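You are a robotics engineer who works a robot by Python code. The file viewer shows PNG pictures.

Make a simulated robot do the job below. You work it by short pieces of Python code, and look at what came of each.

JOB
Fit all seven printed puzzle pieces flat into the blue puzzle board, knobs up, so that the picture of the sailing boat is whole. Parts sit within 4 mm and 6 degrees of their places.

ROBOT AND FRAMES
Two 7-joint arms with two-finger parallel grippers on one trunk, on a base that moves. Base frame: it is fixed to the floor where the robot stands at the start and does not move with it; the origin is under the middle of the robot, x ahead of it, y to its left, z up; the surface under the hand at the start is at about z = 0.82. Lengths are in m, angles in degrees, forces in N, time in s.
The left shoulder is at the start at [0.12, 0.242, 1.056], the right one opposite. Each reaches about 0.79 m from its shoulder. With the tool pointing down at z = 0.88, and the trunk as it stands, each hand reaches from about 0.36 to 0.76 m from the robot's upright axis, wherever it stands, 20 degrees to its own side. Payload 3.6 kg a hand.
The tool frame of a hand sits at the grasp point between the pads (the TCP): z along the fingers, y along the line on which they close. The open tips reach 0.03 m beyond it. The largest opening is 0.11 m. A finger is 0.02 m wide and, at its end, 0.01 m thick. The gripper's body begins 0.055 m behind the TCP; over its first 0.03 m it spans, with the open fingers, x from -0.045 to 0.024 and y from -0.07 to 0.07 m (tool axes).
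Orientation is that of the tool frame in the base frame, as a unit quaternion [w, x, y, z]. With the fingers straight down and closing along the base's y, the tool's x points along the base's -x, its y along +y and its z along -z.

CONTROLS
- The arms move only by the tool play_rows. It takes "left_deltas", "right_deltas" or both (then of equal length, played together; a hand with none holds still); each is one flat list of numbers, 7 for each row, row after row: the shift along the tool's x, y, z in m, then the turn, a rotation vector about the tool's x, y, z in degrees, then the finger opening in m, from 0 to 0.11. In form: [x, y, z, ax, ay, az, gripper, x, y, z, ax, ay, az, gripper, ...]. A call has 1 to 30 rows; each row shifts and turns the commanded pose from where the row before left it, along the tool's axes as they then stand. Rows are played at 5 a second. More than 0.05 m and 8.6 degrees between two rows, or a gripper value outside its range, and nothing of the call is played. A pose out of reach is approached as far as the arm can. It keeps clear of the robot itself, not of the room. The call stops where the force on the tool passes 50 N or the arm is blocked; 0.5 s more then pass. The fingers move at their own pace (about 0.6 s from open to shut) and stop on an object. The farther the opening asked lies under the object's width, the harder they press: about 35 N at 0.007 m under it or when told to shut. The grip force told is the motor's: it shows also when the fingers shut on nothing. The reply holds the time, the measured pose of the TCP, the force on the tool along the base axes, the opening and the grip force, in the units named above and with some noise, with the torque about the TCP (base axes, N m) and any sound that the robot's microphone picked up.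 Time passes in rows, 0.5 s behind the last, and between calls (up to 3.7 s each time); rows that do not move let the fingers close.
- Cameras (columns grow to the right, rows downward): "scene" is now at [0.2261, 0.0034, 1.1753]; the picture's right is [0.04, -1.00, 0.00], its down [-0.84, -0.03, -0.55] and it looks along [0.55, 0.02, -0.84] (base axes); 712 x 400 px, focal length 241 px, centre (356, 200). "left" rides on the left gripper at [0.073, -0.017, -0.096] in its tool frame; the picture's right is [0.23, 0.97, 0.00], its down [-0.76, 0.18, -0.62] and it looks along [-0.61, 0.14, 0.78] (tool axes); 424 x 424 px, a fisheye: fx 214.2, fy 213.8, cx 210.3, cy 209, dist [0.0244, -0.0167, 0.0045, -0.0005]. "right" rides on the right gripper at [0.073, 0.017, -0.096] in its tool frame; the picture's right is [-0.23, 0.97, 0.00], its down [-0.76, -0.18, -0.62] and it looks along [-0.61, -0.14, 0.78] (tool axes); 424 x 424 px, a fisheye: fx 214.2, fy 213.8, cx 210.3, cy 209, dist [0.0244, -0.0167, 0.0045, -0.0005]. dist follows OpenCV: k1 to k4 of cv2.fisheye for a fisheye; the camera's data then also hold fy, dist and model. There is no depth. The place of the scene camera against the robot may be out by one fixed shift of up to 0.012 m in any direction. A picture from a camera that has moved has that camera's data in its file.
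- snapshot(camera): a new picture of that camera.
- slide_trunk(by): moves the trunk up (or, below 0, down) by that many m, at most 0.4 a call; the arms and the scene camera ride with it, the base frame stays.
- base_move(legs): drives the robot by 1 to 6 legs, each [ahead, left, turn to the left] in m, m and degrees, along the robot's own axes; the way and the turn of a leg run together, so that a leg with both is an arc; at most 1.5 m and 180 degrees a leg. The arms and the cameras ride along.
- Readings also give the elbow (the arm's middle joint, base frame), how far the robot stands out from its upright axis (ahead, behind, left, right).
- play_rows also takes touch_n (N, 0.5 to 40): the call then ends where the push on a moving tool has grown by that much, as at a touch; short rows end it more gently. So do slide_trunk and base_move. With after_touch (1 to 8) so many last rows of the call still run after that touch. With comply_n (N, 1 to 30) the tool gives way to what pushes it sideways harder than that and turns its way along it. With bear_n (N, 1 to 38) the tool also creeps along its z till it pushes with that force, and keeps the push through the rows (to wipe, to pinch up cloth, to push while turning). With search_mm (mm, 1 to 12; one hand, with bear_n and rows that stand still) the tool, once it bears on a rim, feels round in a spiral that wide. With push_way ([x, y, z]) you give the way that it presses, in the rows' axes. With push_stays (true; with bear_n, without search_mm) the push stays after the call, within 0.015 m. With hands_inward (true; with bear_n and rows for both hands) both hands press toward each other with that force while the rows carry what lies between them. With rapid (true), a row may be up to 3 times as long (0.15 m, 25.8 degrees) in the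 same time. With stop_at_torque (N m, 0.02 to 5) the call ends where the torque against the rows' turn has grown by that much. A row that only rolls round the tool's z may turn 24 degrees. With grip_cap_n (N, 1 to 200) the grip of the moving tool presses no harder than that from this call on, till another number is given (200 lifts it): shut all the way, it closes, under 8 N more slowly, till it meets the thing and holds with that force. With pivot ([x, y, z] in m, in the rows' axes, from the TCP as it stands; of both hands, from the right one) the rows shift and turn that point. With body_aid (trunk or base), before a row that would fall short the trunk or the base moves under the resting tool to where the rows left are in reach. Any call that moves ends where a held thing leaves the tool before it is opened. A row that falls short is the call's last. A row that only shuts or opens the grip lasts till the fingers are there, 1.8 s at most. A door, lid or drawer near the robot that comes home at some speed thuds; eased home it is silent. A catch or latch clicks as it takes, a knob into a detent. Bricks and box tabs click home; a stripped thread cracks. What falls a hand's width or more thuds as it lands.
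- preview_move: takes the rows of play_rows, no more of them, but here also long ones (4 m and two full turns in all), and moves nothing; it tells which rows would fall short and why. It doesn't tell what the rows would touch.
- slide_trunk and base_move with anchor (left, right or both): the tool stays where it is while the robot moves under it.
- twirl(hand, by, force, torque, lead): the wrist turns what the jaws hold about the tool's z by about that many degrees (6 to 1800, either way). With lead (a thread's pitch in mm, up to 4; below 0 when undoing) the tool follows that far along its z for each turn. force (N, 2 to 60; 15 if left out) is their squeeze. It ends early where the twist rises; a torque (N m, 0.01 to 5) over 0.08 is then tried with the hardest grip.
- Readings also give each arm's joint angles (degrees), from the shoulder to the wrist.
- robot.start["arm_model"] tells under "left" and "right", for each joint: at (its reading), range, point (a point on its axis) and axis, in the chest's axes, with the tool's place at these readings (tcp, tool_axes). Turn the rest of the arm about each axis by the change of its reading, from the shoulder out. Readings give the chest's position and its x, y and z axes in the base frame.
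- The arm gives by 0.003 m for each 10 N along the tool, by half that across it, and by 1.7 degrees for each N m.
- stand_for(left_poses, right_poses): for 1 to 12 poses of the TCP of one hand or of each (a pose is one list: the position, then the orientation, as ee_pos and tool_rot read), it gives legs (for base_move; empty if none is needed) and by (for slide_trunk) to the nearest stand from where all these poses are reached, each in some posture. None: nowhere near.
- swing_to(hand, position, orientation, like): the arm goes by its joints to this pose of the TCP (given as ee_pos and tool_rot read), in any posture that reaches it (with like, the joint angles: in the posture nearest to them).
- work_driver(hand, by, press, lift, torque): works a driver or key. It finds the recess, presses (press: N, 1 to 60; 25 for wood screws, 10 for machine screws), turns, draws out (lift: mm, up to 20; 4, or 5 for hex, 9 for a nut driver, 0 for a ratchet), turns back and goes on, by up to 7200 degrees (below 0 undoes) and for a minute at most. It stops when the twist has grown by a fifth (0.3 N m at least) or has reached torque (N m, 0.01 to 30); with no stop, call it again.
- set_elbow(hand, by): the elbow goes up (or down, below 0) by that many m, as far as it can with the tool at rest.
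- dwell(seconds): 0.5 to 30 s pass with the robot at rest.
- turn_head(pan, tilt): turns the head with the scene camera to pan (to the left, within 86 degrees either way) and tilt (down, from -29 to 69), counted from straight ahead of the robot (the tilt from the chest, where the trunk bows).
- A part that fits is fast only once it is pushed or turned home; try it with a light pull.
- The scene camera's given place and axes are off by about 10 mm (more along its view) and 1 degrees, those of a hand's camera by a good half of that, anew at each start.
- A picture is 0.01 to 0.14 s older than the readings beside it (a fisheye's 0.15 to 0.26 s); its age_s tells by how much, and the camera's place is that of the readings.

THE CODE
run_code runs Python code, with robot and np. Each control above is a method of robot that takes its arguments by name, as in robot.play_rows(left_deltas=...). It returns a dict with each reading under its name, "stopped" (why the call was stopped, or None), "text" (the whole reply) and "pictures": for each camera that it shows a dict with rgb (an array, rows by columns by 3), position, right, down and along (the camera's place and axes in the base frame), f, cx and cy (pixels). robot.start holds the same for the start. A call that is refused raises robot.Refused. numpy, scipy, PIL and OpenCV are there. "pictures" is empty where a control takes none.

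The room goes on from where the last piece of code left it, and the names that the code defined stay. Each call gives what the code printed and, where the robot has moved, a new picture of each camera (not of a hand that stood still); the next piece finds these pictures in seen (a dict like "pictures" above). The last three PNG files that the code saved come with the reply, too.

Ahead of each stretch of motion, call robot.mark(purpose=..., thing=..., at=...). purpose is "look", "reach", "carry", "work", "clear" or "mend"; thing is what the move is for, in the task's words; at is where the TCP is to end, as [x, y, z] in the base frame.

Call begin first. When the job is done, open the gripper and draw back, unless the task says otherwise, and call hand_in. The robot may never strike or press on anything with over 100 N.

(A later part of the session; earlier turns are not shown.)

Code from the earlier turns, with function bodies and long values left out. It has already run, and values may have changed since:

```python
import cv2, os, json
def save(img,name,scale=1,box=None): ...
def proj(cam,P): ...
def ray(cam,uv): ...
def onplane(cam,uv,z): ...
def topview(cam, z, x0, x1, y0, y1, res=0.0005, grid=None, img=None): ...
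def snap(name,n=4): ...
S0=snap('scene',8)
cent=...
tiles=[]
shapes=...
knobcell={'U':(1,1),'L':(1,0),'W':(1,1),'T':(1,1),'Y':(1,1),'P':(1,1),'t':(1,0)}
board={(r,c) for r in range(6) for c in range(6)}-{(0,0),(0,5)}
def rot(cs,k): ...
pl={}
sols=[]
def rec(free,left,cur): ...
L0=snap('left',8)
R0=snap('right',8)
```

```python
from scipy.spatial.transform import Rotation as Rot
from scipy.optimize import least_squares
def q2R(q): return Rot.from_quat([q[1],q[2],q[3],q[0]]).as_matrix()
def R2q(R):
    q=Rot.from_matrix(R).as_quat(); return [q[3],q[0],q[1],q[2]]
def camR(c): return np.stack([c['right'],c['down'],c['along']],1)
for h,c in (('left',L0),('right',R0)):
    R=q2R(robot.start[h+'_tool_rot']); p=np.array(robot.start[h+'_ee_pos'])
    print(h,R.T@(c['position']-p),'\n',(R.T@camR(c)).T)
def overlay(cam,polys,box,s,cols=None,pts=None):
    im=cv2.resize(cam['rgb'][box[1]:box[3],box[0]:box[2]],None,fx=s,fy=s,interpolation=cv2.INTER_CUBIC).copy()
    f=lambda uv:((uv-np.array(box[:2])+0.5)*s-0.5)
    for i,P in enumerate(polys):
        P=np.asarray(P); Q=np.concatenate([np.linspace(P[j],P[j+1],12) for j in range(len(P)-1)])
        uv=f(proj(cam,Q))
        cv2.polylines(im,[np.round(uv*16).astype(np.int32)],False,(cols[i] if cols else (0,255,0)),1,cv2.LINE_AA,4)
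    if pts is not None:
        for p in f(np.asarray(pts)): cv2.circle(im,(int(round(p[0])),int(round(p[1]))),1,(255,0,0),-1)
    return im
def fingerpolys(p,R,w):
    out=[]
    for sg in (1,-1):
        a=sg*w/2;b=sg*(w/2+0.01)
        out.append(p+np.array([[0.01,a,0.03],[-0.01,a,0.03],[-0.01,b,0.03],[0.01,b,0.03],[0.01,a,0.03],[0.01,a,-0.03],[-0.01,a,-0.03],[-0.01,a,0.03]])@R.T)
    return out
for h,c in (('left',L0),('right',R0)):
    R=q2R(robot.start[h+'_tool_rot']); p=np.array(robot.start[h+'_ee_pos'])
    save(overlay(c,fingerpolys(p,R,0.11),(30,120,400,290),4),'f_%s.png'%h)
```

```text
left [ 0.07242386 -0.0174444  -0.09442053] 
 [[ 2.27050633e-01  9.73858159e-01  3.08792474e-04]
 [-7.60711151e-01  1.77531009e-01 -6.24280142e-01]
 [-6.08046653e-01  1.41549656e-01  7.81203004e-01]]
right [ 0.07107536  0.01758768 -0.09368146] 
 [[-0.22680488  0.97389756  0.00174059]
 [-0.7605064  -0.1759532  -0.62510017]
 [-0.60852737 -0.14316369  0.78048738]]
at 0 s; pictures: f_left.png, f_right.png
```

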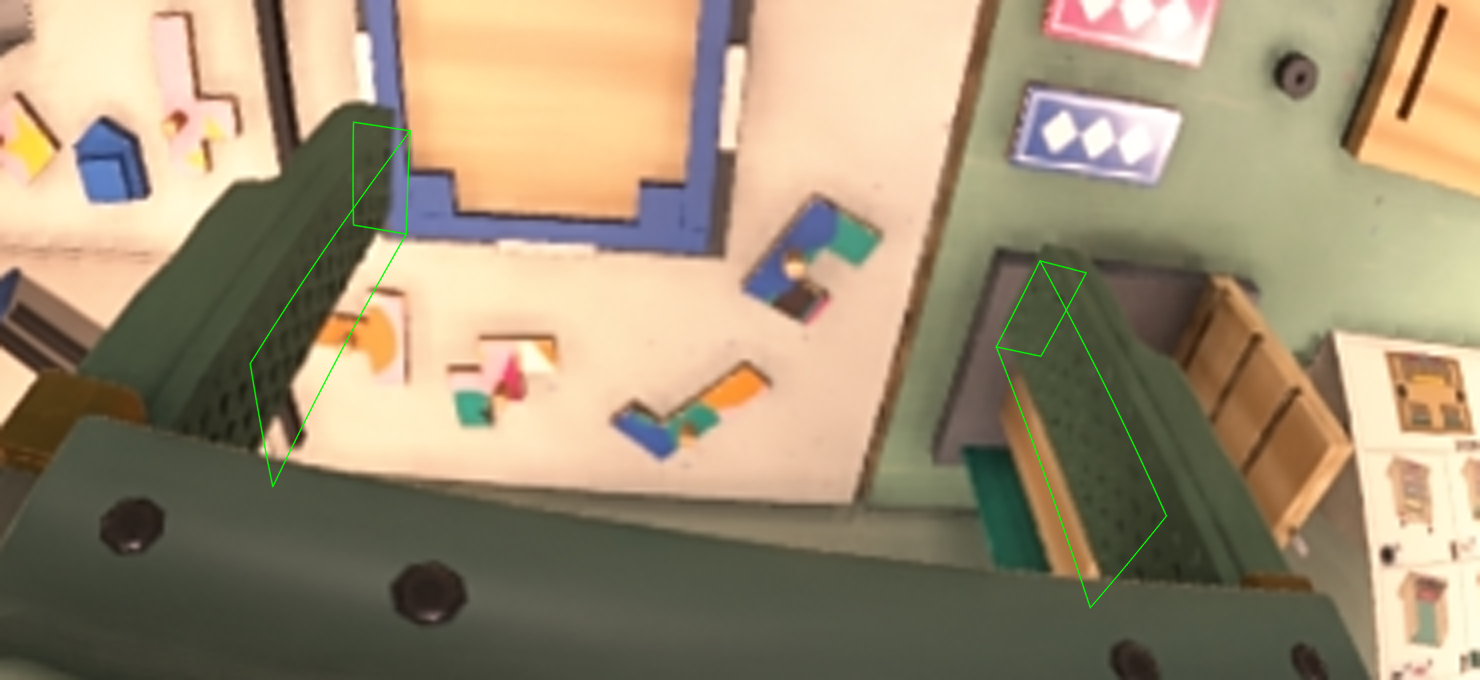

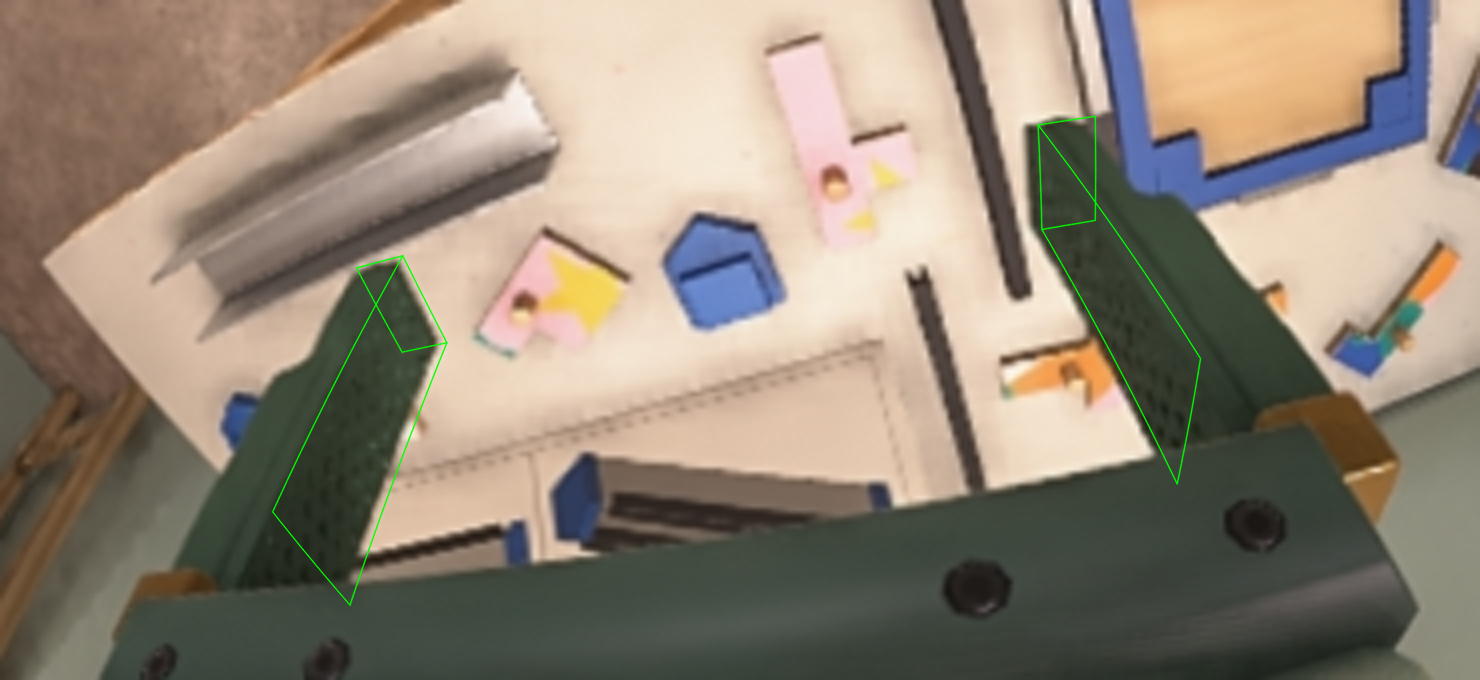

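```python
def z2p(pt,o,s): return np.array(o)+(np.array(pt,float)+0.5)/s-0.5
names=['oFL','oFR','oNR','oNL','iNL','iNR','bLw','bLc','bLf','bRf','bRc','bRw','pNL','pNR','pFR','pFL']
obs={'S':dict(oFL=(330,122),oFR=(1220,62),oNR=(1258,845),oNL=(105,945),iNL=(222,853),iNR=(1168,768),bLw=(365,256),bLc=(495,250),bLf=(515,157),bRf=(1030,118),bRc=(1033,207),bRw=(1155,200),pFR=(1277,58)),
'L':dict(oNR=(93,135),oNL=(942,150),oFL=(870,880),oFR=(152,838),iNR=(153,193),iNL=(862,208),bRw=(195,707),bRc=(290,710),bRf=(303,800),bLf=(717,820),bLc=(722,733),bLw=(824,737),pFL=(912,893)),
'R':dict(oNR=(184,243),oNL=(975,105),oFL=(1005,900),iNR=(280,303),iNL=(932,182),bRw=(388,918),bRc=(488,890),bRf=(507,990),bLf=(882,872),bLc=(882,775),bLw=(965,750))}
org={'S':(190,145),'L':(110,85),'R':(275,55)}; cams0={'S':S0,'L':L0,'R':R0}
def corr(cam,d):
    # d: translation (cam axes), rotvec (cam axes)
    R=camR(cam); c=dict(cam); c['position']=cam['position']+R@d[:3]
    U,_,Vt=np.linalg.svd(R); R=U@Vt
    R2=R@Rot.from_rotvec(d[3:]).as_matrix(); c['right'],c['down'],c['along']=R2.T
    return c
def bpt(b,u,v,z):
    c,s=np.cos(b[2]),np.sin(b[2])
    # v = away (+x), u = right (-y)
    return np.stack([b[0]+c*v+s*u,b[1]+s*v-c*u,z+0*np.asarray(u)],-1)
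def bcorn(b,zt,hi,ho,hc):
    d=dict(oFL=(-ho,ho),oFR=(ho,ho),oNR=(ho,-ho),oNL=(-ho,-ho),iNL=(-hi,-hi),iNR=(hi,-hi),bLw=(-hi,hc),bLc=(-hc,hc),bLf=(-hc,hi),bRf=(hc,hi),bRc=(hc,hc),bRw=(hi,hc))
    return {k:bpt(b,u,v,zt) for k,(u,v) in d.items()}
def res(x):
    C=bcorn(x[:3],*x[3:7]); r=[]
    for i,k in enumerate('SLR'):
        d=x[7+6*i:13+6*i]; c=corr(cams0[k],d)
        for n,p in obs[k].items():
            if n in C: r+=list((proj(c,C[n])-z2p(p,org[k],9))/0.4)
        sg=1 if k=='S' else 0.5
        r+=list(d[:3]/(0.007*sg))+list(d[3:]/(np.radians(0.7)*sg))
    return np.array(r)
x0=np.r_[0.45,0.15,np.radians(7.5),0.835,0.08,0.096,0.054,np.zeros(18)]
s=least_squares(res,x0); x=s.x; sd=np.sqrt(np.diag(np.linalg.inv(s.jac.T@s.jac)))
np.set_printoptions(precision=4,suppress=True,linewidth=160)
print(x[:7],np.degrees(x[2]),sd[:7]); print(x[7:].reshape(3,6)); print(np.sqrt(np.mean(s.fun**2)))
xb0=x.copy()
save(S0['rgb'],'a.png',2.2)
save(L0['rgb'],'b.png',5,(0,60,300,280))
```

```text
[0.4542 0.1518 0.1464 0.8345 0.0788 0.0938 0.0534] 8.388013230043622 [0.0041 0.0033 0.0043 0.0076 0.0015 0.0017 0.001 ]
[[ 0.0009  0.0101 -0.0014  0.0212  0.0089 -0.0069]
 [-0.0003  0.0004  0.0035 -0.0067  0.0069  0.0009]
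 [ 0.      0.0021 -0.0029  0.0006 -0.0009  0.0023]]
0.7809524304293513
at 0 s; pictures: a.png, b.png
```

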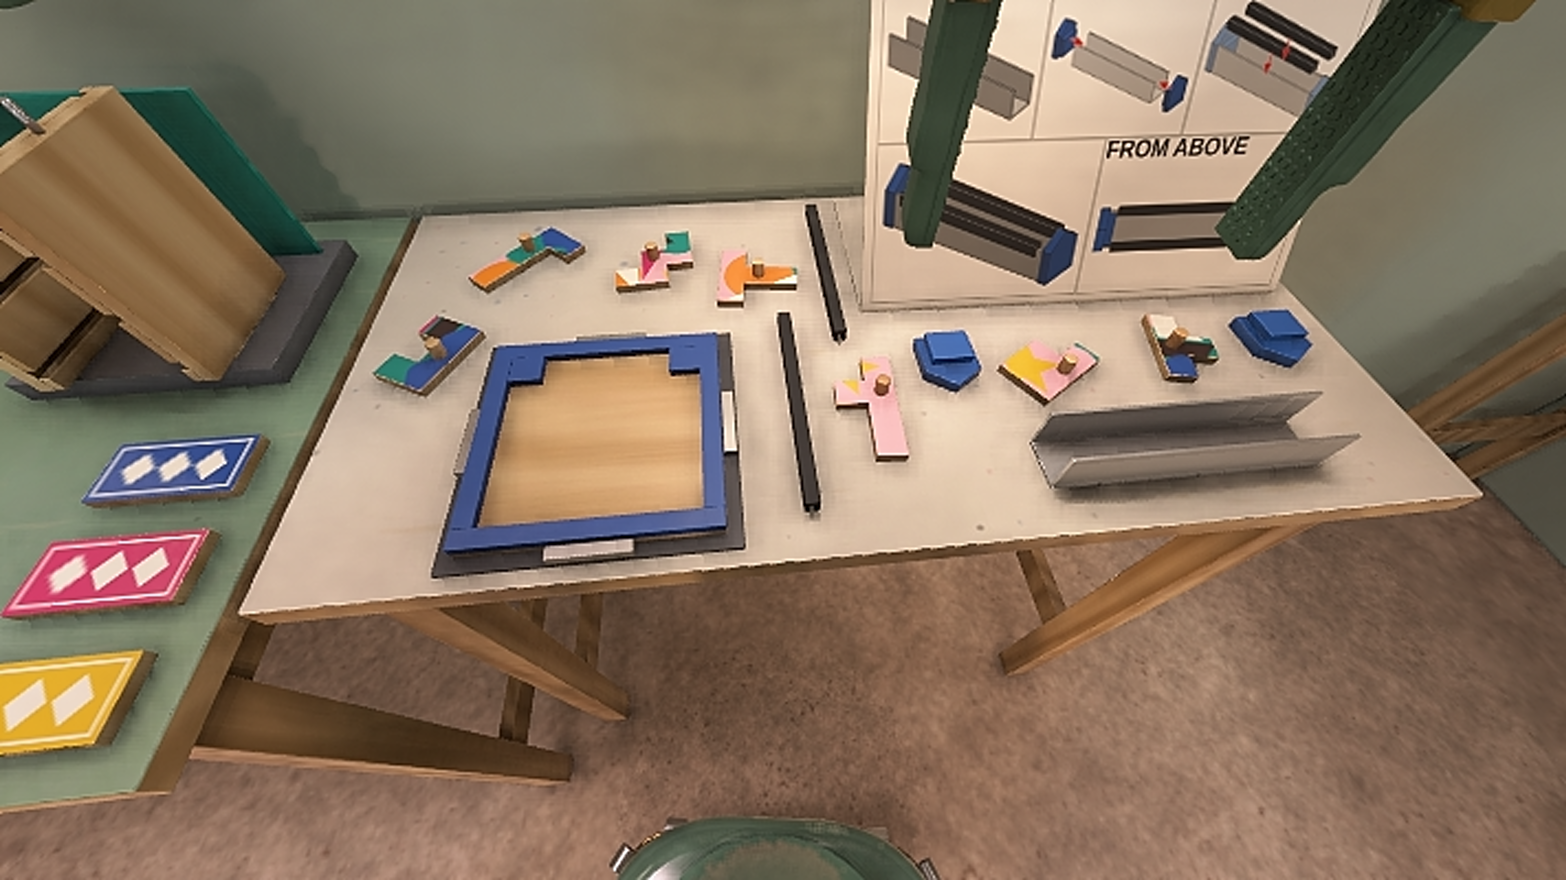

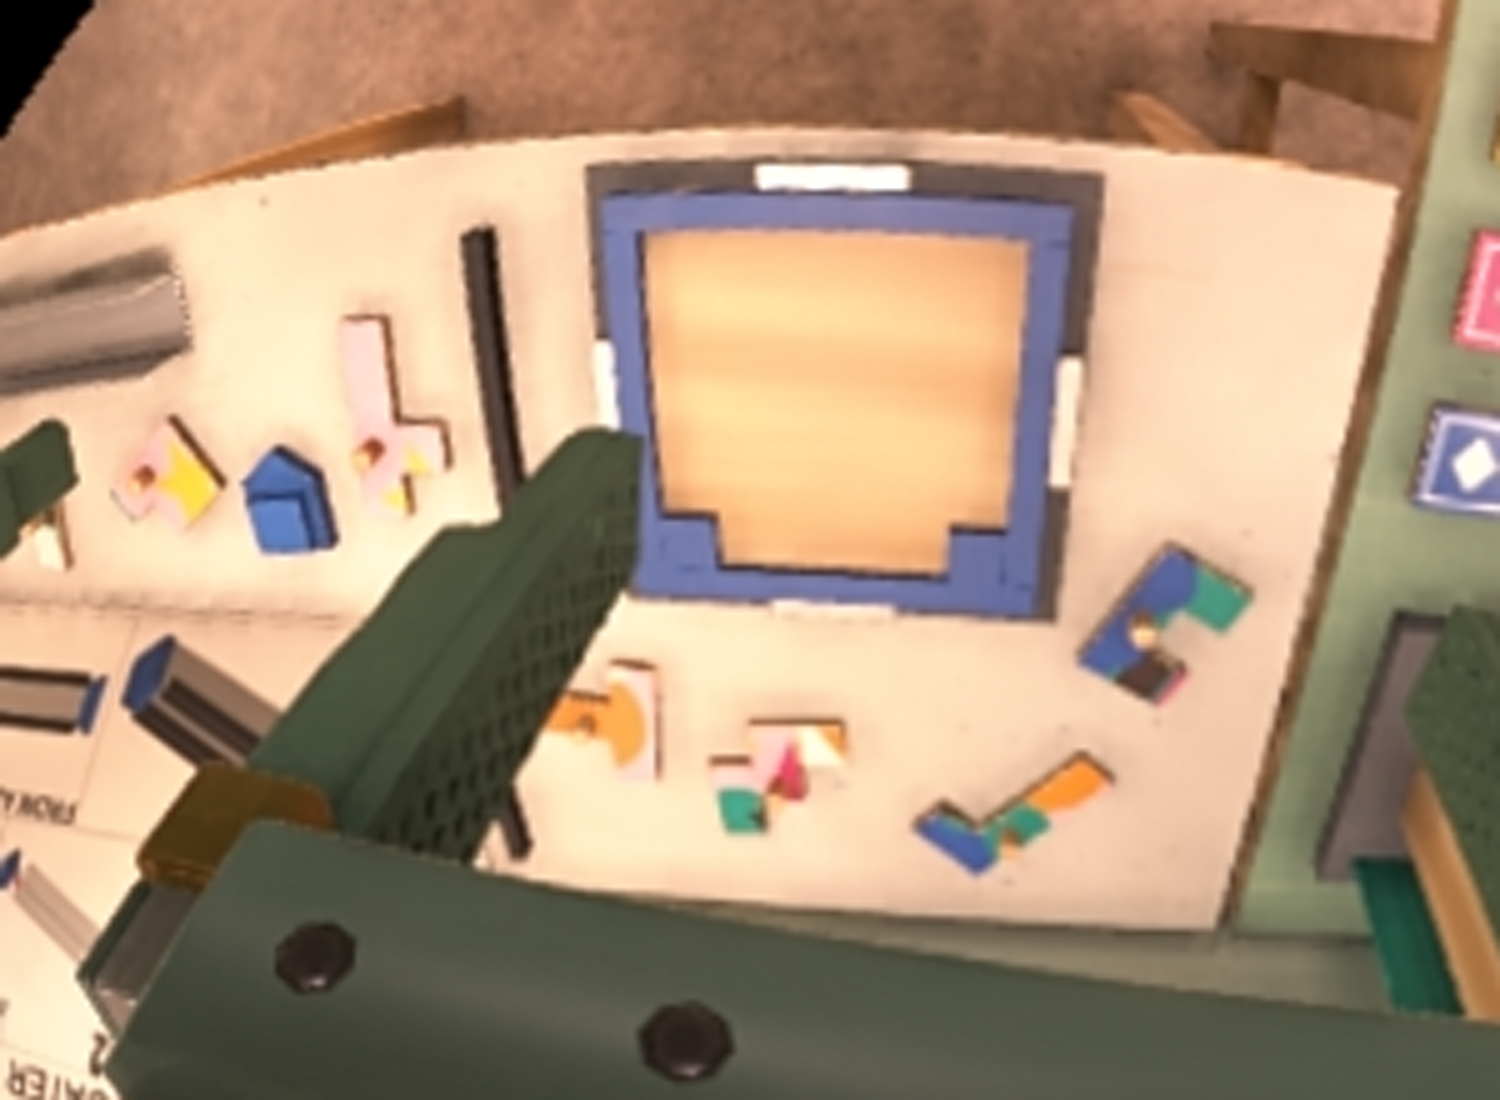

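```python
from scipy.ndimage import map_coordinates, gaussian_filter
CELL=0.026
def outline(cs,inset,cell):
    # cs: list of (r,c) rel. to knob cell; returns CCW polygon in (u=right, v=away)
    S=set(cs); E={}
    for r,c in cs:
        u,v=c,-r
        if (r+1,c) not in S: E[(u-.5,v-.5)]=(u+.5,v-.5)
        if (r,c+1) not in S: E[(u+.5,v-.5)]=(u+.5,v+.5)
        if (r-1,c) not in S: E[(u+.5,v+.5)]=(u-.5,v+.5)
        if (r,c-1) not in S: E[(u-.5,v+.5)]=(u-.5,v-.5)
    p0=min(E); pts=[p0]
    while E[pts[-1]]!=p0: pts.append(E[pts[-1]])
    pts=np.array(pts); V=[];N=[]
    for i in range(len(pts)):
        a=pts[i]-pts[i-1]; b=pts[(i+1)%len(pts)]-pts[i]
        if abs(a[0]*b[1]-a[1]*b[0])>0.5:
            V.append(pts[i]); N.append(np.array([-a[1],a[0]])+np.array([-b[1],b[0]]))
    return np.array(V)*cell+np.array(N)*inset
rel={n:[(r-knobcell[n][0],c-knobcell[n][1]) for r,c in cs] for n,cs in shapes.items()}
Sc=corr(S0,xb0[7:13]);Lc=corr(L0,xb0[13:19]);Rc=corr(R0,xb0[19:25])
def ppoly(n,pose,z,inset=0.001,cell=CELL):
    o=outline(rel[n],inset,cell); return bpt(pose,o[:,0],o[:,1],z)
def close(P): return np.vstack([P,P[:1]])
# knob base px read from the piece tiles
kb={'U':(215,203),'L':(185,155),'W':(188,195),'T':(215,182),'Y':(217,155),'P':(240,205),'t':(188,197)}
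ang={'U':-27,'L':-40,'W':10,'T':2,'Y':5,'P':-47,'t':-3}
pose0={}
for n,(x,y) in cent.items():
    P=np.array([x+0.065-kb[n][1]*0.13/400,y+0.065-kb[n][0]*0.13/400,0.83])
    Q=onplane(Sc,proj(S0,P),0.828); pose0[n]=np.array([Q[0],Q[1],np.radians(ang[n])]); print(n,pose0[n])
polys=[close(ppoly(n,pose0[n],0.828)) for n in shapes]
save(overlay(Sc,polys,(160,85,400,215),6),'a.png')
save(overlay(Sc,polys,(370,125,600,225),6),'b.png')
for nm,p in dict(backL=(420,217),backM=(862,197),cardL=(862,308),cardR=(1280,291),nearL=(240,613),nearR=(1480,492)).items():
    print(nm,onplane(Sc,z2p(p,(0,0),2.2),0.82))
```

```text
U [ 0.5279  0.3115 -0.4712]
L [ 0.6787  0.2791 -0.6981]
W [0.6723 0.1499 0.1745]
T [0.6521 0.0414 0.0349]
Y [ 0.5067 -0.071   0.0873]
P [ 0.5381 -0.2321 -0.8203]
t [ 0.5733 -0.339  -0.0524]
backL [0.7388 0.4234 0.82  ]
backM [ 0.807 -0.07   0.82 ]
cardL [ 0.6163 -0.0617  0.82  ]
cardR [ 0.6636 -0.4847  0.82  ]
nearL [0.3052 0.3543 0.82  ]
nearR [ 0.4349 -0.5254  0.82  ]
at 0 s; pictures: a.png, b.png
```

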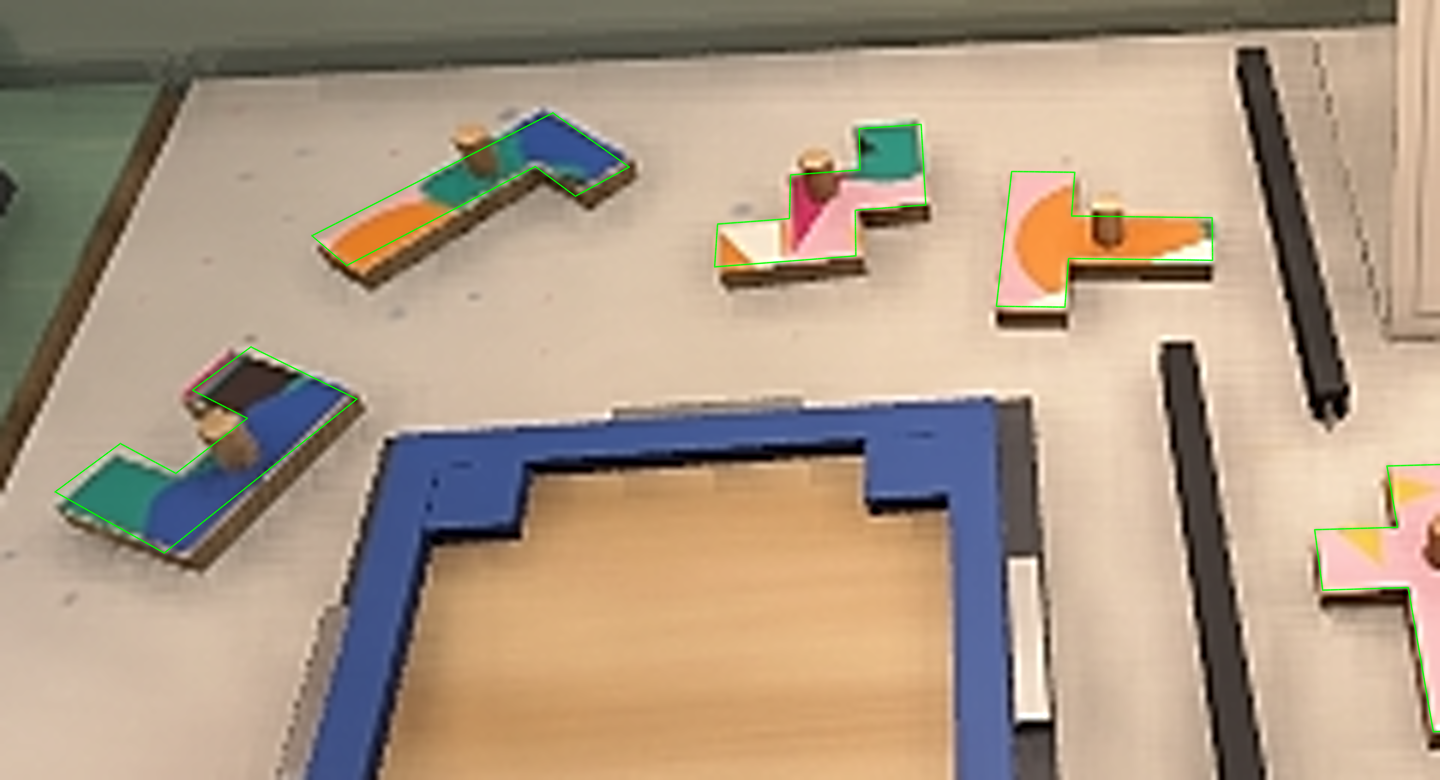

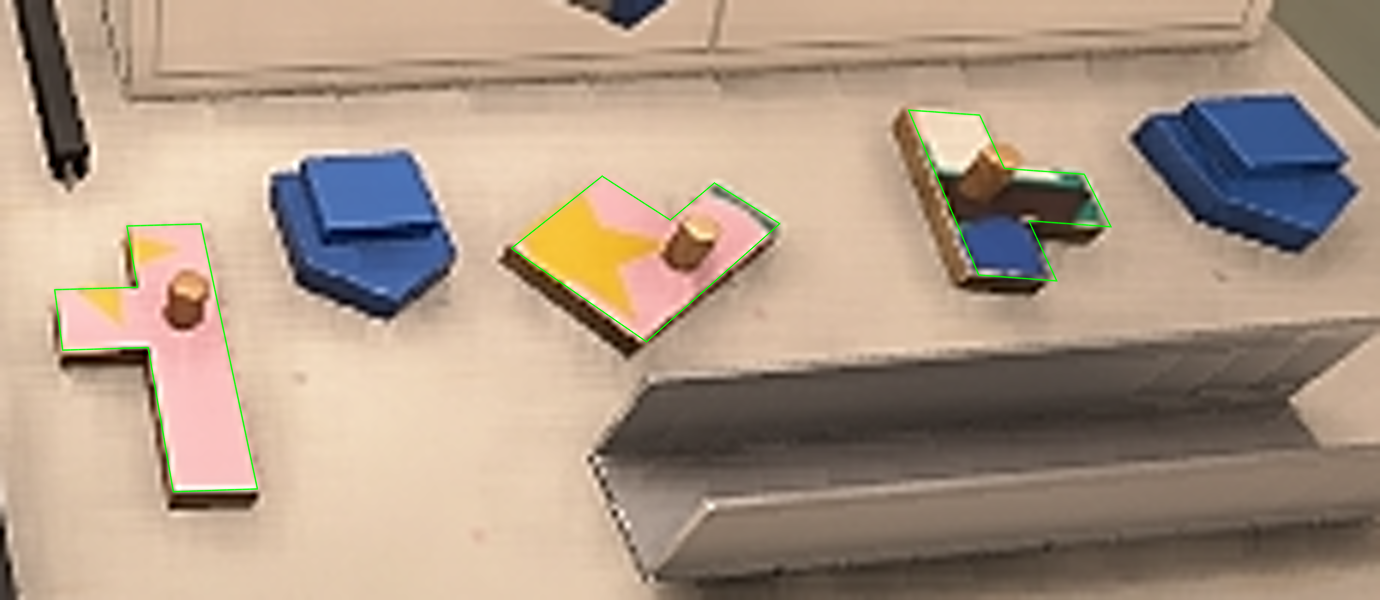

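```python
sol=sols[0]
pose0['U'][:]+=[-0.002,0,np.radians(0)];pose0['L'][2]=np.radians(-37);pose0['t'][2]=np.radians(-8);pose0['W'][2]=np.radians(11.5)
N=600; img=np.zeros((N,N,3),np.uint8)
uu,vv=np.meshgrid((np.arange(N)+.5)/100-3,3-(np.arange(N)+.5)/100)
for n,(k,(r,c),cs) in sol.items():
    du=(uu-(c-2.5))*CELL; dv=(vv-(2.5-r))*CELL
    a=-k*np.pi/2; u2=np.cos(a)*du-np.sin(a)*dv; v2=np.sin(a)*du+np.cos(a)*dv
    uv=proj(Sc,bpt(pose0[n],u2,v2,0.828)).astype(np.float32)
    t=cv2.remap(S0['rgb'],uv[...,0],uv[...,1],cv2.INTER_CUBIC)
    for (rr,cc) in cs: img[rr*100:rr*100+100,cc*100:cc*100+100]=t[rr*100:rr*100+100,cc*100:cc*100+100]
save(img,'asm.png')
def Rpsi(psi):
    return Rot.from_euler('z',psi,degrees=True).as_matrix()@np.diag([-1.,1,-1])
def psi_of(R): return np.degrees(np.arctan2(-R[1,0],-R[0,0]))
AM=robot.start['arm_model']
chestP=np.array(robot.start['chest position']); chestR=np.array(robot.start['chest axes']).T
def fk(h,q,cp=None,cR=None):
    m=AM[h]; R=np.eye(3); t=np.zeros(3); pts=[]
    for i in range(7):
        a=np.array(m['axis'][i]); a=a/np.linalg.norm(a); p=np.array(m['point'][i]); pts.append(R@p+t)
        Ri=Rot.from_rotvec(a*np.radians(q[i]-m['at'][i])).as_matrix(); t=t+R@(p-Ri@p); R=R@Ri
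    cp=chestP if cp is None else cp; cR=chestR if cR is None else cR
    return cp+cR@(R@np.array(m['tcp'])+t), cR@R@np.array(m['tool_axes']).T, cp+np.array(pts)@cR.T
for h in ('left','right'):
    p,R,pts=fk(h,AM[h]['at']); print(p,psi_of(R)); print(pts)
def ik(h,p,R,q0,w=0.002):
    lo,hi=np.array(AM[h]['range']).T; lo=lo.copy();hi=hi.copy(); lo[6]=-1000;hi[6]=1000
    def f(q):
        pp,RR,_=fk(h,q); d=(q-q0)*w*0.01; d[6]=0
        return np.r_[(pp-p)*10,Rot.from_matrix(RR@R.T).as_rotvec(),d]
    s=least_squares(f,np.clip(q0,lo+1e-3,hi-1e-3),bounds=(lo,hi)); return s.x,np.linalg.norm(s.fun[:6])
B=xb0[:3].copy()
def target(n,B=None,cell=CELL):
    k,(r,c),_=sol[n]; p=bpt(B,(c-2.5)*cell,(2.5-r)*cell,0); return np.array([p[0],p[1],B[2]+k*np.pi/2])
for n,h in zip('ULWTYPt',['left']*4+['right']*3):
    T=target(n,B); print(n,h,'delta',(np.degrees(T[2]-pose0[n][2])+180)%360-180,T[:2])
    for P in (pose0[n],T):
        q,e=ik(h,np.array([P[0],P[1],0.865]),Rpsi(0),np.array(AM[h]['at'])); print('   ',np.round(q),round(e,4),fk(h,q)[2][3])
```

```text
[0.3464 0.2217 1.1635] 0.11047539217659709
[[0.1205 0.1733 1.0565]
 [0.1205 0.2413 1.0565]
 [0.1627 0.3139 1.098 ]
 [0.2735 0.465  1.2141]
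 [0.3084 0.396  1.2721]
 [0.3464 0.222  1.3535]
 [0.3464 0.2219 1.2985]]
[ 0.3992 -0.0989  1.0823] 0.02452988015879235
[[ 0.1205 -0.174   1.0566]
 [ 0.1205 -0.2421  1.0566]
 [ 0.186  -0.2907  1.1025]
 [ 0.3503 -0.3793  1.2197]
 [ 0.3818 -0.2924  1.2481]
 [ 0.3993 -0.0989  1.2723]
 [ 0.3994 -0.0989  1.2173]]
U left delta -54.61198676995639 [0.3842 0.1809]
    [ 110.   60.  -95.  105. -123.  106. -168.] 0.0 [0.303  0.496  1.0653]
    [ 108.   51.  -92.  138. -124.  108. -128.] 0.0 [0.3384 0.4667 1.0617]
L left delta -134.6119867699564 [0.4251 0.0818]
    [ 107.   30.  -92.   55. -123.  108. -190.] 0.0 [0.4049 0.3732 1.059 ]
    [ 106.   30.  -90.  122. -126.  110. -123.] 0.0 [0.4061 0.3707 1.0549]
W left delta 176.8880132300436 [0.4394 0.1627]
    [ 107.   17.  -92.   55. -123.  108. -177.] 0.0 [0.4275 0.3047 1.0586]
    [ 107.   45.  -91.  125. -125.  108. -134.] 0.0 [0.3617 0.4416 1.0594]
T left delta -83.61198676995639 [0.4727 0.1151]
    [ 107.    4.  -92.   50. -123.  108. -168.] 0.0 [0.4339 0.2317 1.0589]
    [ 106.   34.  -90.  115. -125.  109. -135.] 0.0 [0.3944 0.3938 1.0567]
Y right delta 93.38801323004361 [0.5166 0.1741]
    [ 116.   24. -101.  102. -113.   97. -132.] 0.0 [ 0.4146 -0.3421  1.0982]
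    [ 106.  -23.  -90.   49. -125.  108. -143.] 0.0175 [ 0.3964 -0.0933  1.0555]
P right delta -124.61198676995639 [0.4576 0.218 ]
    [ 117.   47. -105.  104. -114.   98. -155.] 0.0 [ 0.3518 -0.4502  1.094 ]
    [ 106.  -23.  -90.   62. -122.  100. -126.] 0.1295 [ 0.3963 -0.0933  1.0543]
t right delta 16.38801323004361 [0.4175 0.1332]
    [ 118.   54. -107.   91. -114.   99. -175.] 0.0 [ 0.3225 -0.4795  1.0888]
    [ 115.  -11.  -99.   86. -109.   96. -113.] 0.0 [ 0.4179 -0.1529  1.0994]
at 0 s; pictures: asm.png
```

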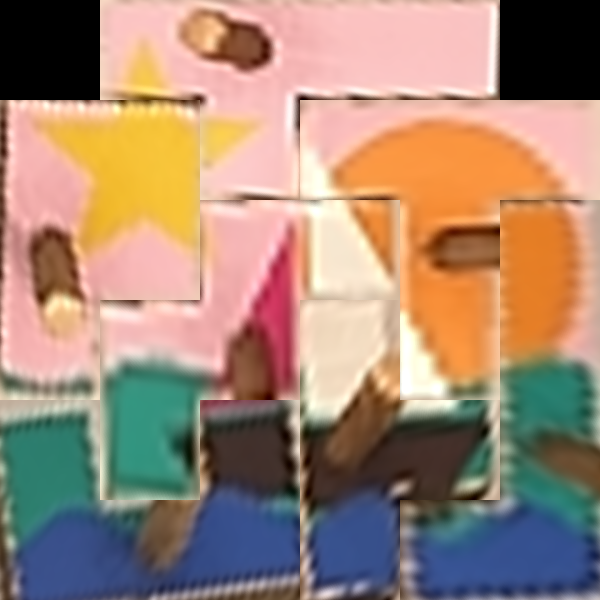

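```python
def rows_from(p0,R0_,poses):
    out=[];p=np.array(p0,float);R=R0_
    for (pn,Rn,w) in poses:
        out+=list(R.T@(np.array(pn)-p))+list(np.degrees(Rot.from_matrix(R.T@Rn).as_rotvec()))+[float(w)]
        p=np.array(pn,float);R=Rn
    return [float(v) for v in out]
def lin(p0,psi0,p1,psi1,n,w=0.04):
    return [(np.array(p0)+(np.array(p1)-np.array(p0))*t,Rpsi(psi0+(psi1-psi0)*t),w) for t in np.linspace(0,1,n+1)[1:]]
ST={h:(np.array(robot.start[h+'_ee_pos']),q2R(robot.start[h+'_tool_rot'])) for h in ('left','right')}
def prev(h,wps,n=4,start=None,psi0=0):
    p,R=start or ST[h]; poses=[]; a=psi0; pp=p
    for (x,y,z,ps) in wps:
        poses+=lin(pp,a,[x,y,z],ps,n); pp=np.array([x,y,z]); a=ps
    r=robot.preview_move(**{h+'_deltas':rows_from(p,R,poses)})
    return r
def wp(n,ps,z=0.865): return (pose0[n][0],pose0[n][1],z,ps)
def wt(n,ps,z=0.875): T=target(n,B); return (T[0],T[1],z,ps)
r=prev('left',[wp('U',60),wt('U',5)]); print(r)
for n,a,b in (('Y',-90,3),('P',0,-125),('t',-10,6)):
    print(n,prev('right',[wp(n,a),wt(n,b)])['text'])
for n,a,b in (('L',10,235),('L',60,-75),('W',20,197),('T',60,-24),('T',90,6),('Y',0,93)):
    print(n,a,b,prev('left',[wp(n,a),wt(n,b)])['text'])
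```

```text
{'stopped': None, 'text': 'every row is in reach', 'every row is in reach': '', 'pictures': {}}
Y every row is in reach
P right hand would fall short: row 8 (row 8: joint 2 at its end (1 is at the shoulder); short by 0.027 m and 7.0 degrees; no clear posture reaches the last pose from here; it does with the base 0.071 m ahead and 0.071 to the left; it does with the tool turned by [15.0, 3.0, 0.0] degrees about the base axes; with body_aid the robot looks for a place from which the rows are in reach)
t every row is in reach
L 10 235 left hand would fall short: row 4 (row 4: joint 7 at its end (1 is at the shoulder); short by 0.014 m and 0.0 degrees; another posture of the arm reaches the last pose; with body_aid the robot looks for a place from which the rows are in reach)
L 60 -75 left hand would fall short: row 8 (row 8: joint 7 at its end (1 is at the shoulder); short by 0.072 m and 30.0 degrees; another posture of the arm reaches the last pose; with body_aid the robot looks for a place from which the rows are in reach)
W 20 197 every row is in reach
T 60 -24 every row is in reach
T 90 6 every row is in reach
Y 0 93 every row is in reach
at 0 s; pictures: scene
```

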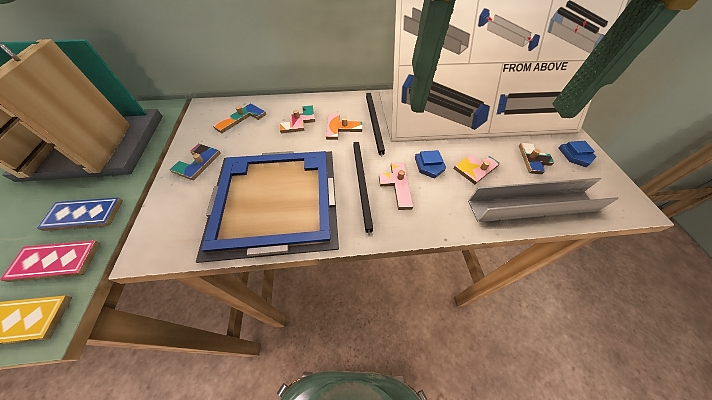

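```python
def ps_(w): return [float(w[0]),float(w[1]),float(w[2])]+[float(v) for v in R2q(Rpsi(w[3]))]
LP=[wp('U',60),wt('U',5),wp('T',60),wt('T',-24),wp('W',15),wt('W',192),wp('L',350),wt('L',215)]
RP=[wp('Y',-90),wt('Y',3),wp('P',0),wt('P',-125),wp('t',-10),wt('t',6)]
r=robot.stand_for(left_poses=[ps_(w) for w in LP],right_poses=[ps_(w) for w in RP]); print(r)
r=robot.stand_for(right_poses=[ps_(w) for w in RP]); print(r)
RP2=RP+[wt('P',-125,0.93),wt('Y',3,0.93)]
r=robot.stand_for(right_poses=[ps_(w) for w in RP2]); print(r)
LP2=LP+[wp('L',350,0.93),wp('T',60,0.93),wp('W',15,0.93),wt('U',5,0.93)]
r=robot.stand_for(left_poses=[ps_(w) for w in LP2],right_poses=[ps_(w) for w in RP2]); print(r)
```

```text
{'stopped': None, 'text': 'legs: [[0.15, 0.075, 0.0]]\nby: 0.2', 'legs': [[0.15, 0.075, 0.0]], 'by': 0.2, 'pictures': {}}
{'stopped': None, 'text': 'legs: [[0.075, 0.075, 0.0]]\nby: 0.0', 'legs': [[0.075, 0.075, 0.0]], 'by': 0.0, 'pictures': {}}
{'stopped': None, 'text': 'legs: [[0.075, 0.15, 0.0]]\nby: 0.0', 'legs': [[0.075, 0.15, 0.0]], 'by': 0.0, 'pictures': {}}
{'stopped': None, 'text': 'legs: [[0.075, 0.15, 0.0], [0.0, 0.0, -15.0]]\nby: 0.1', 'legs': [[0.075, 0.15, 0.0], [0.0, 0.0, -15.0]], 'by': 0.1, 'pictures': {}}
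at 0 s; pictures: scene
```

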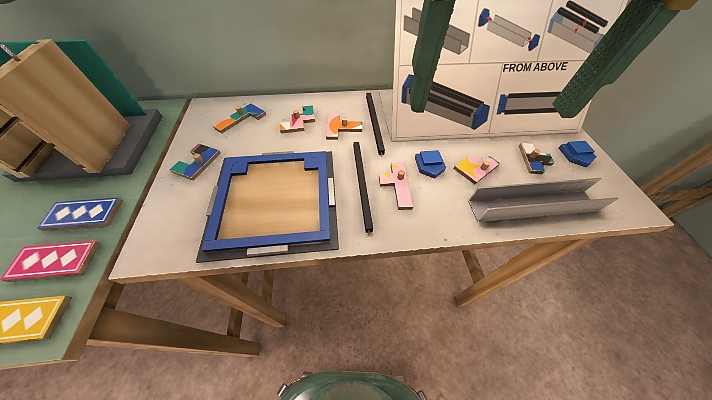

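```python
LOG=[]; VIEWS=[]
CMD={h:dict(p=np.array(robot.start[h+'_ee_pos']),R=Rpsi(0),psi=0.0,w=0.11) for h in ('left','right')}
STATE={n:n+'0' for n in shapes}
def addview(name,r=None,n=4,w=None):
    c=snap(name,n); v=dict(cam=c,mount=name,state=dict(STATE),id=len(VIEWS))
    if name!='scene':
        v['w']=CMD[name]['w'] if r is None else r[name+'_width']
        if r is not None: v['ee']=np.array(r[name+'_ee_pos']); v['q']=r[name+'_tool_rot']; v['cmd']=dict(CMD[name])
    VIEWS.append(v); return v
for nm,c in (('scene',S0),('left',L0),('right',R0)):
    VIEWS.append(dict(cam=c,mount=nm,state=dict(STATE),id=len(VIEWS),w=0.11))
def ease(n):
    t=np.linspace(0,1,n+1)[1:]
    return t-np.sin(2*np.pi*t)/(2*np.pi)*0.5
def seg(h,p1,psi1,w1,n=None,vmax=0.035,amax=7.5):
    c=CMD[h]; d=np.linalg.norm(np.array(p1)-c['p'])
    if n is None: n=int(max(2,np.ceil(max(d/vmax,abs(psi1-c['psi'])/amax)*1.5)))
    return [(c['p']+(np.array(p1)-c['p'])*t,c['psi']+(psi1-c['psi'])*t,c['w']+(w1-c['w'])*t) for t in ease(n)]
def torows(h,path): 
    return rows_from(CMD[h]['p'],CMD[h]['R'],[(p,Rpsi(a),w) for p,a,w in path])
def brief(r,h):
    R=q2R(r[h+'_tool_rot'])
    print(h,'stopped:',r['stopped'],'| pos',r[h+'_ee_pos'],'psi %.2f'%psi_of(R),'tilt',np.round(np.degrees(R[:2,2]),2),'F',r[h+'_ft_force'],'T',r[h+'_wrist_torque'],'w',r[h+'_width'],'grip',r[h+'_grip_force'],'q',r[h+'_joint angles'],'t',r['time_s'])
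def play(h,path,check=True,**kw):
    rows=torows(h,path)
    if check:
        t=robot.preview_move(**{h+'_deltas':rows})['text']
        if 'every row is in reach' not in t: print('PREVIEW',t); raise RuntimeError('preview')
    r=robot.play_rows(**{h+'_deltas':rows},**kw)
    p,a,w=path[-1]; CMD[h]=dict(p=np.array(p),R=Rpsi(a),psi=a,w=w); LOG.append((h,dict(CMD[h]),r)); brief(r,h); return r
robot.mark(purpose='reach',thing='U-shaped puzzle piece',at=[0.526,0.3115,0.865])
r=play('left',seg('left',[0.436,0.267,1.05],28,0.075)); print(r['text']); v=addview('left',r)
print(CMD['left']['p'],v['cam']['position'],Rpsi(28).T@(v['cam']['position']-CMD['left']['p']),(Rpsi(28).T@camR(v['cam'])).T)
r=play('left',seg('left',[0.520,0.3085,0.945],60,0.04)); v=addview('left',r)
print(CMD['left']['p'],v['cam']['position'],Rpsi(60).T@(v['cam']['position']-CMD['left']['p']),(Rpsi(60).T@camR(v['cam'])).T)
save(VIEWS[-2]['cam']['rgb'],'a.png',3);save(VIEWS[-1]['cam']['rgb'],'b.png',3)
```

```text
left stopped: None | pos [0.435, 0.2659, 1.0486] psi 27.91 tilt [-0.19 -0.17] F [-0.3, 0.5, 0.0] T [-0.01, -0.04, -0.01] w 0.0747 grip 0.0 q [132.0, 59.0, -84.6, 116.6, -116.8, 137.7, -141.8] t 2.4
time_s: 2.4
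left_ee_pos: [0.435, 0.2659, 1.0486]
left_tool_rot: [-0.002, -0.241, 0.97, -0.001]
left_ft_force: [-0.3, 0.5, 0.0]
left_wrist_torque: [-0.01, -0.04, -0.01]
left_width: 0.0747
left_grip_force: 0.0
left_joint angles: [132.0, 59.0, -84.6, 116.6, -116.8, 137.7, -141.8]
left_elbow: [0.2872, 0.4963, 1.1386]
right_ee_pos: [0.3989, -0.0983, 1.0821]
right_tool_rot: [-0.002, 0.0, 1.0, 0.001]
right_ft_force: [-0.7, 0.4, 0.7]
right_wrist_torque: [0.0, -0.02, 0.03]
right_width: 0.1098
right_grip_force: 0.1
right_joint angles: [141.4, 31.3, -86.9, 112.9, -94.7, 119.9, -136.1]
right_elbow: [0.3513, -0.3791, 1.2197]
left joints allow a turn about the tool's z of: [30.0, -330.0]
trunk travel left (down, up): [-0.175, 0.588]
robot x, y, heading: [0.0016, 0.0022, 0.2]
stands out: [0.49, 0.27, 0.561, 0.438]
chest position: [0.102, -0.0003, 1.0619]
chest axes: [[0.9595, 0.0, -0.2818], [0.0, 1.0, -0.0001], [0.2818, 0.0001, 0.9595]]
head pan, tilt: [2.2, 56.8]
[0.436 0.267 1.05 ] [0.3802 0.2167 1.1455] [ 0.0729 -0.0182 -0.0955] [[ 0.2277  0.9737  0.0007]
 [-0.7647  0.1793 -0.619 ]
 [-0.6028  0.1404  0.7854]]
left stopped: None | pos [0.5202, 0.3077, 0.9437] psi 60.26 tilt [-0.35 -0.07] F [0.4, 0.1, 0.1] T [0.01, 0.01, 0.0] w 0.0397 grip 0.1 q [114.6, 59.0, -86.4, 104.8, -125.7, 123.3, -116.1] t 4.5
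[0.52   0.3085 0.945 ] [0.4994 0.238  1.0395] [ 0.0714 -0.0174 -0.0945] [[ 0.2319  0.9727 -0.0037]
 [-0.7645  0.1799 -0.619 ]
 [-0.6015  0.1464  0.7854]]
at 4 s; pictures: scene, left, a.png, b.png
```

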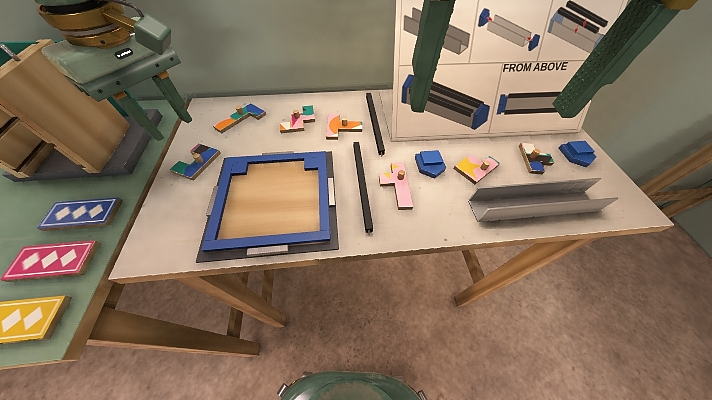

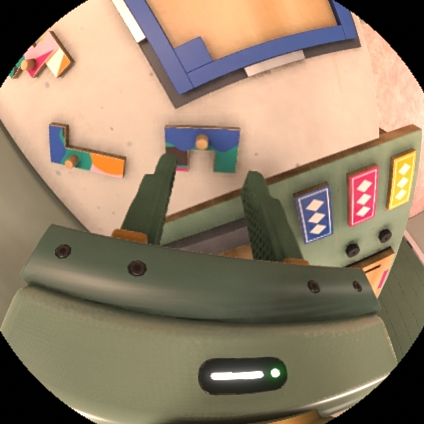

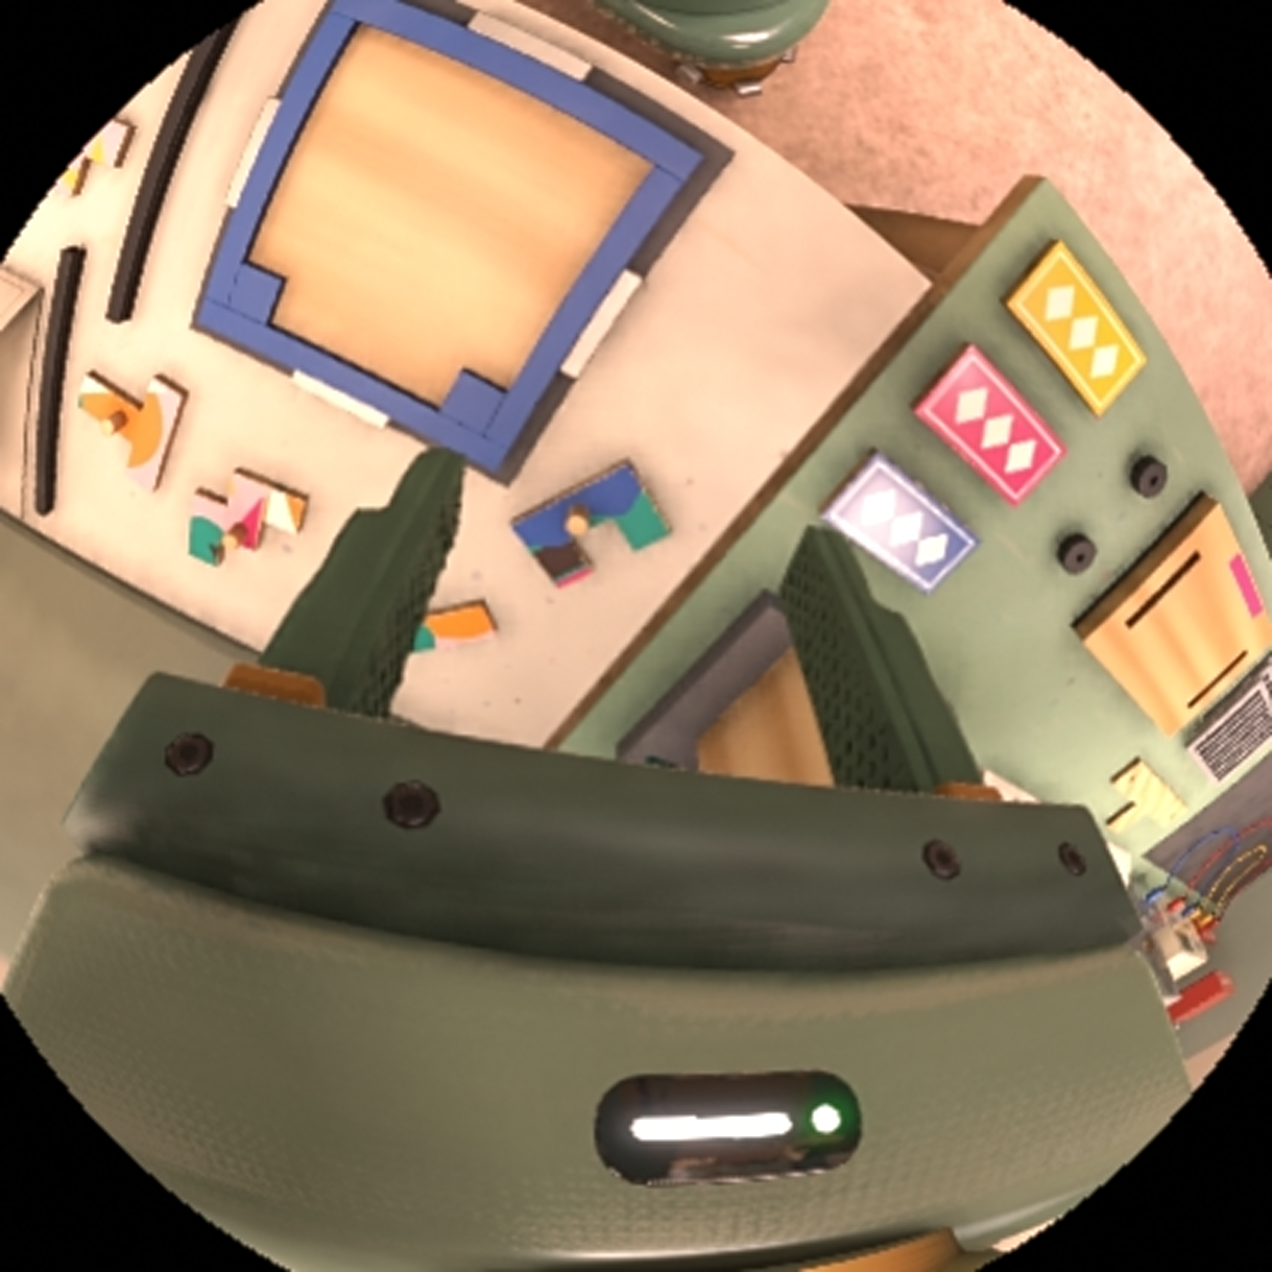

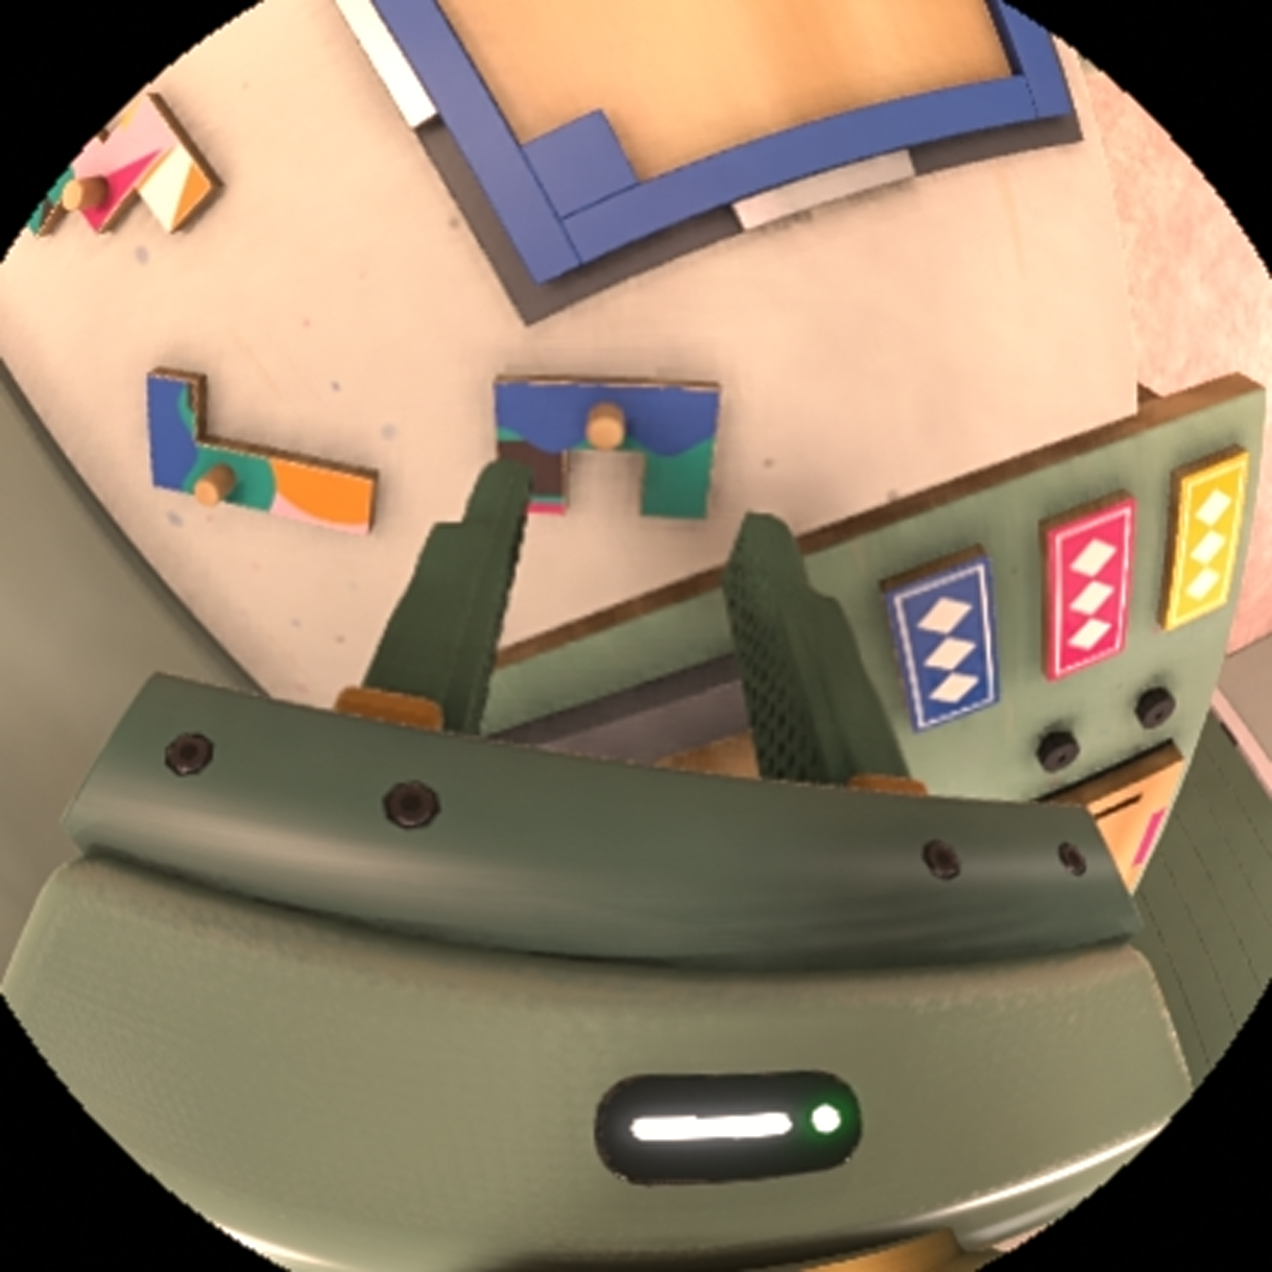

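```python
c=VIEWS[-1]['cam']
save(c['rgb'],'a.png',11,(145,115,275,205))
save(c['rgb'],'b.png',11,(20,20,140,185))
```

```text
at 4 s; pictures: a.png, b.png
```

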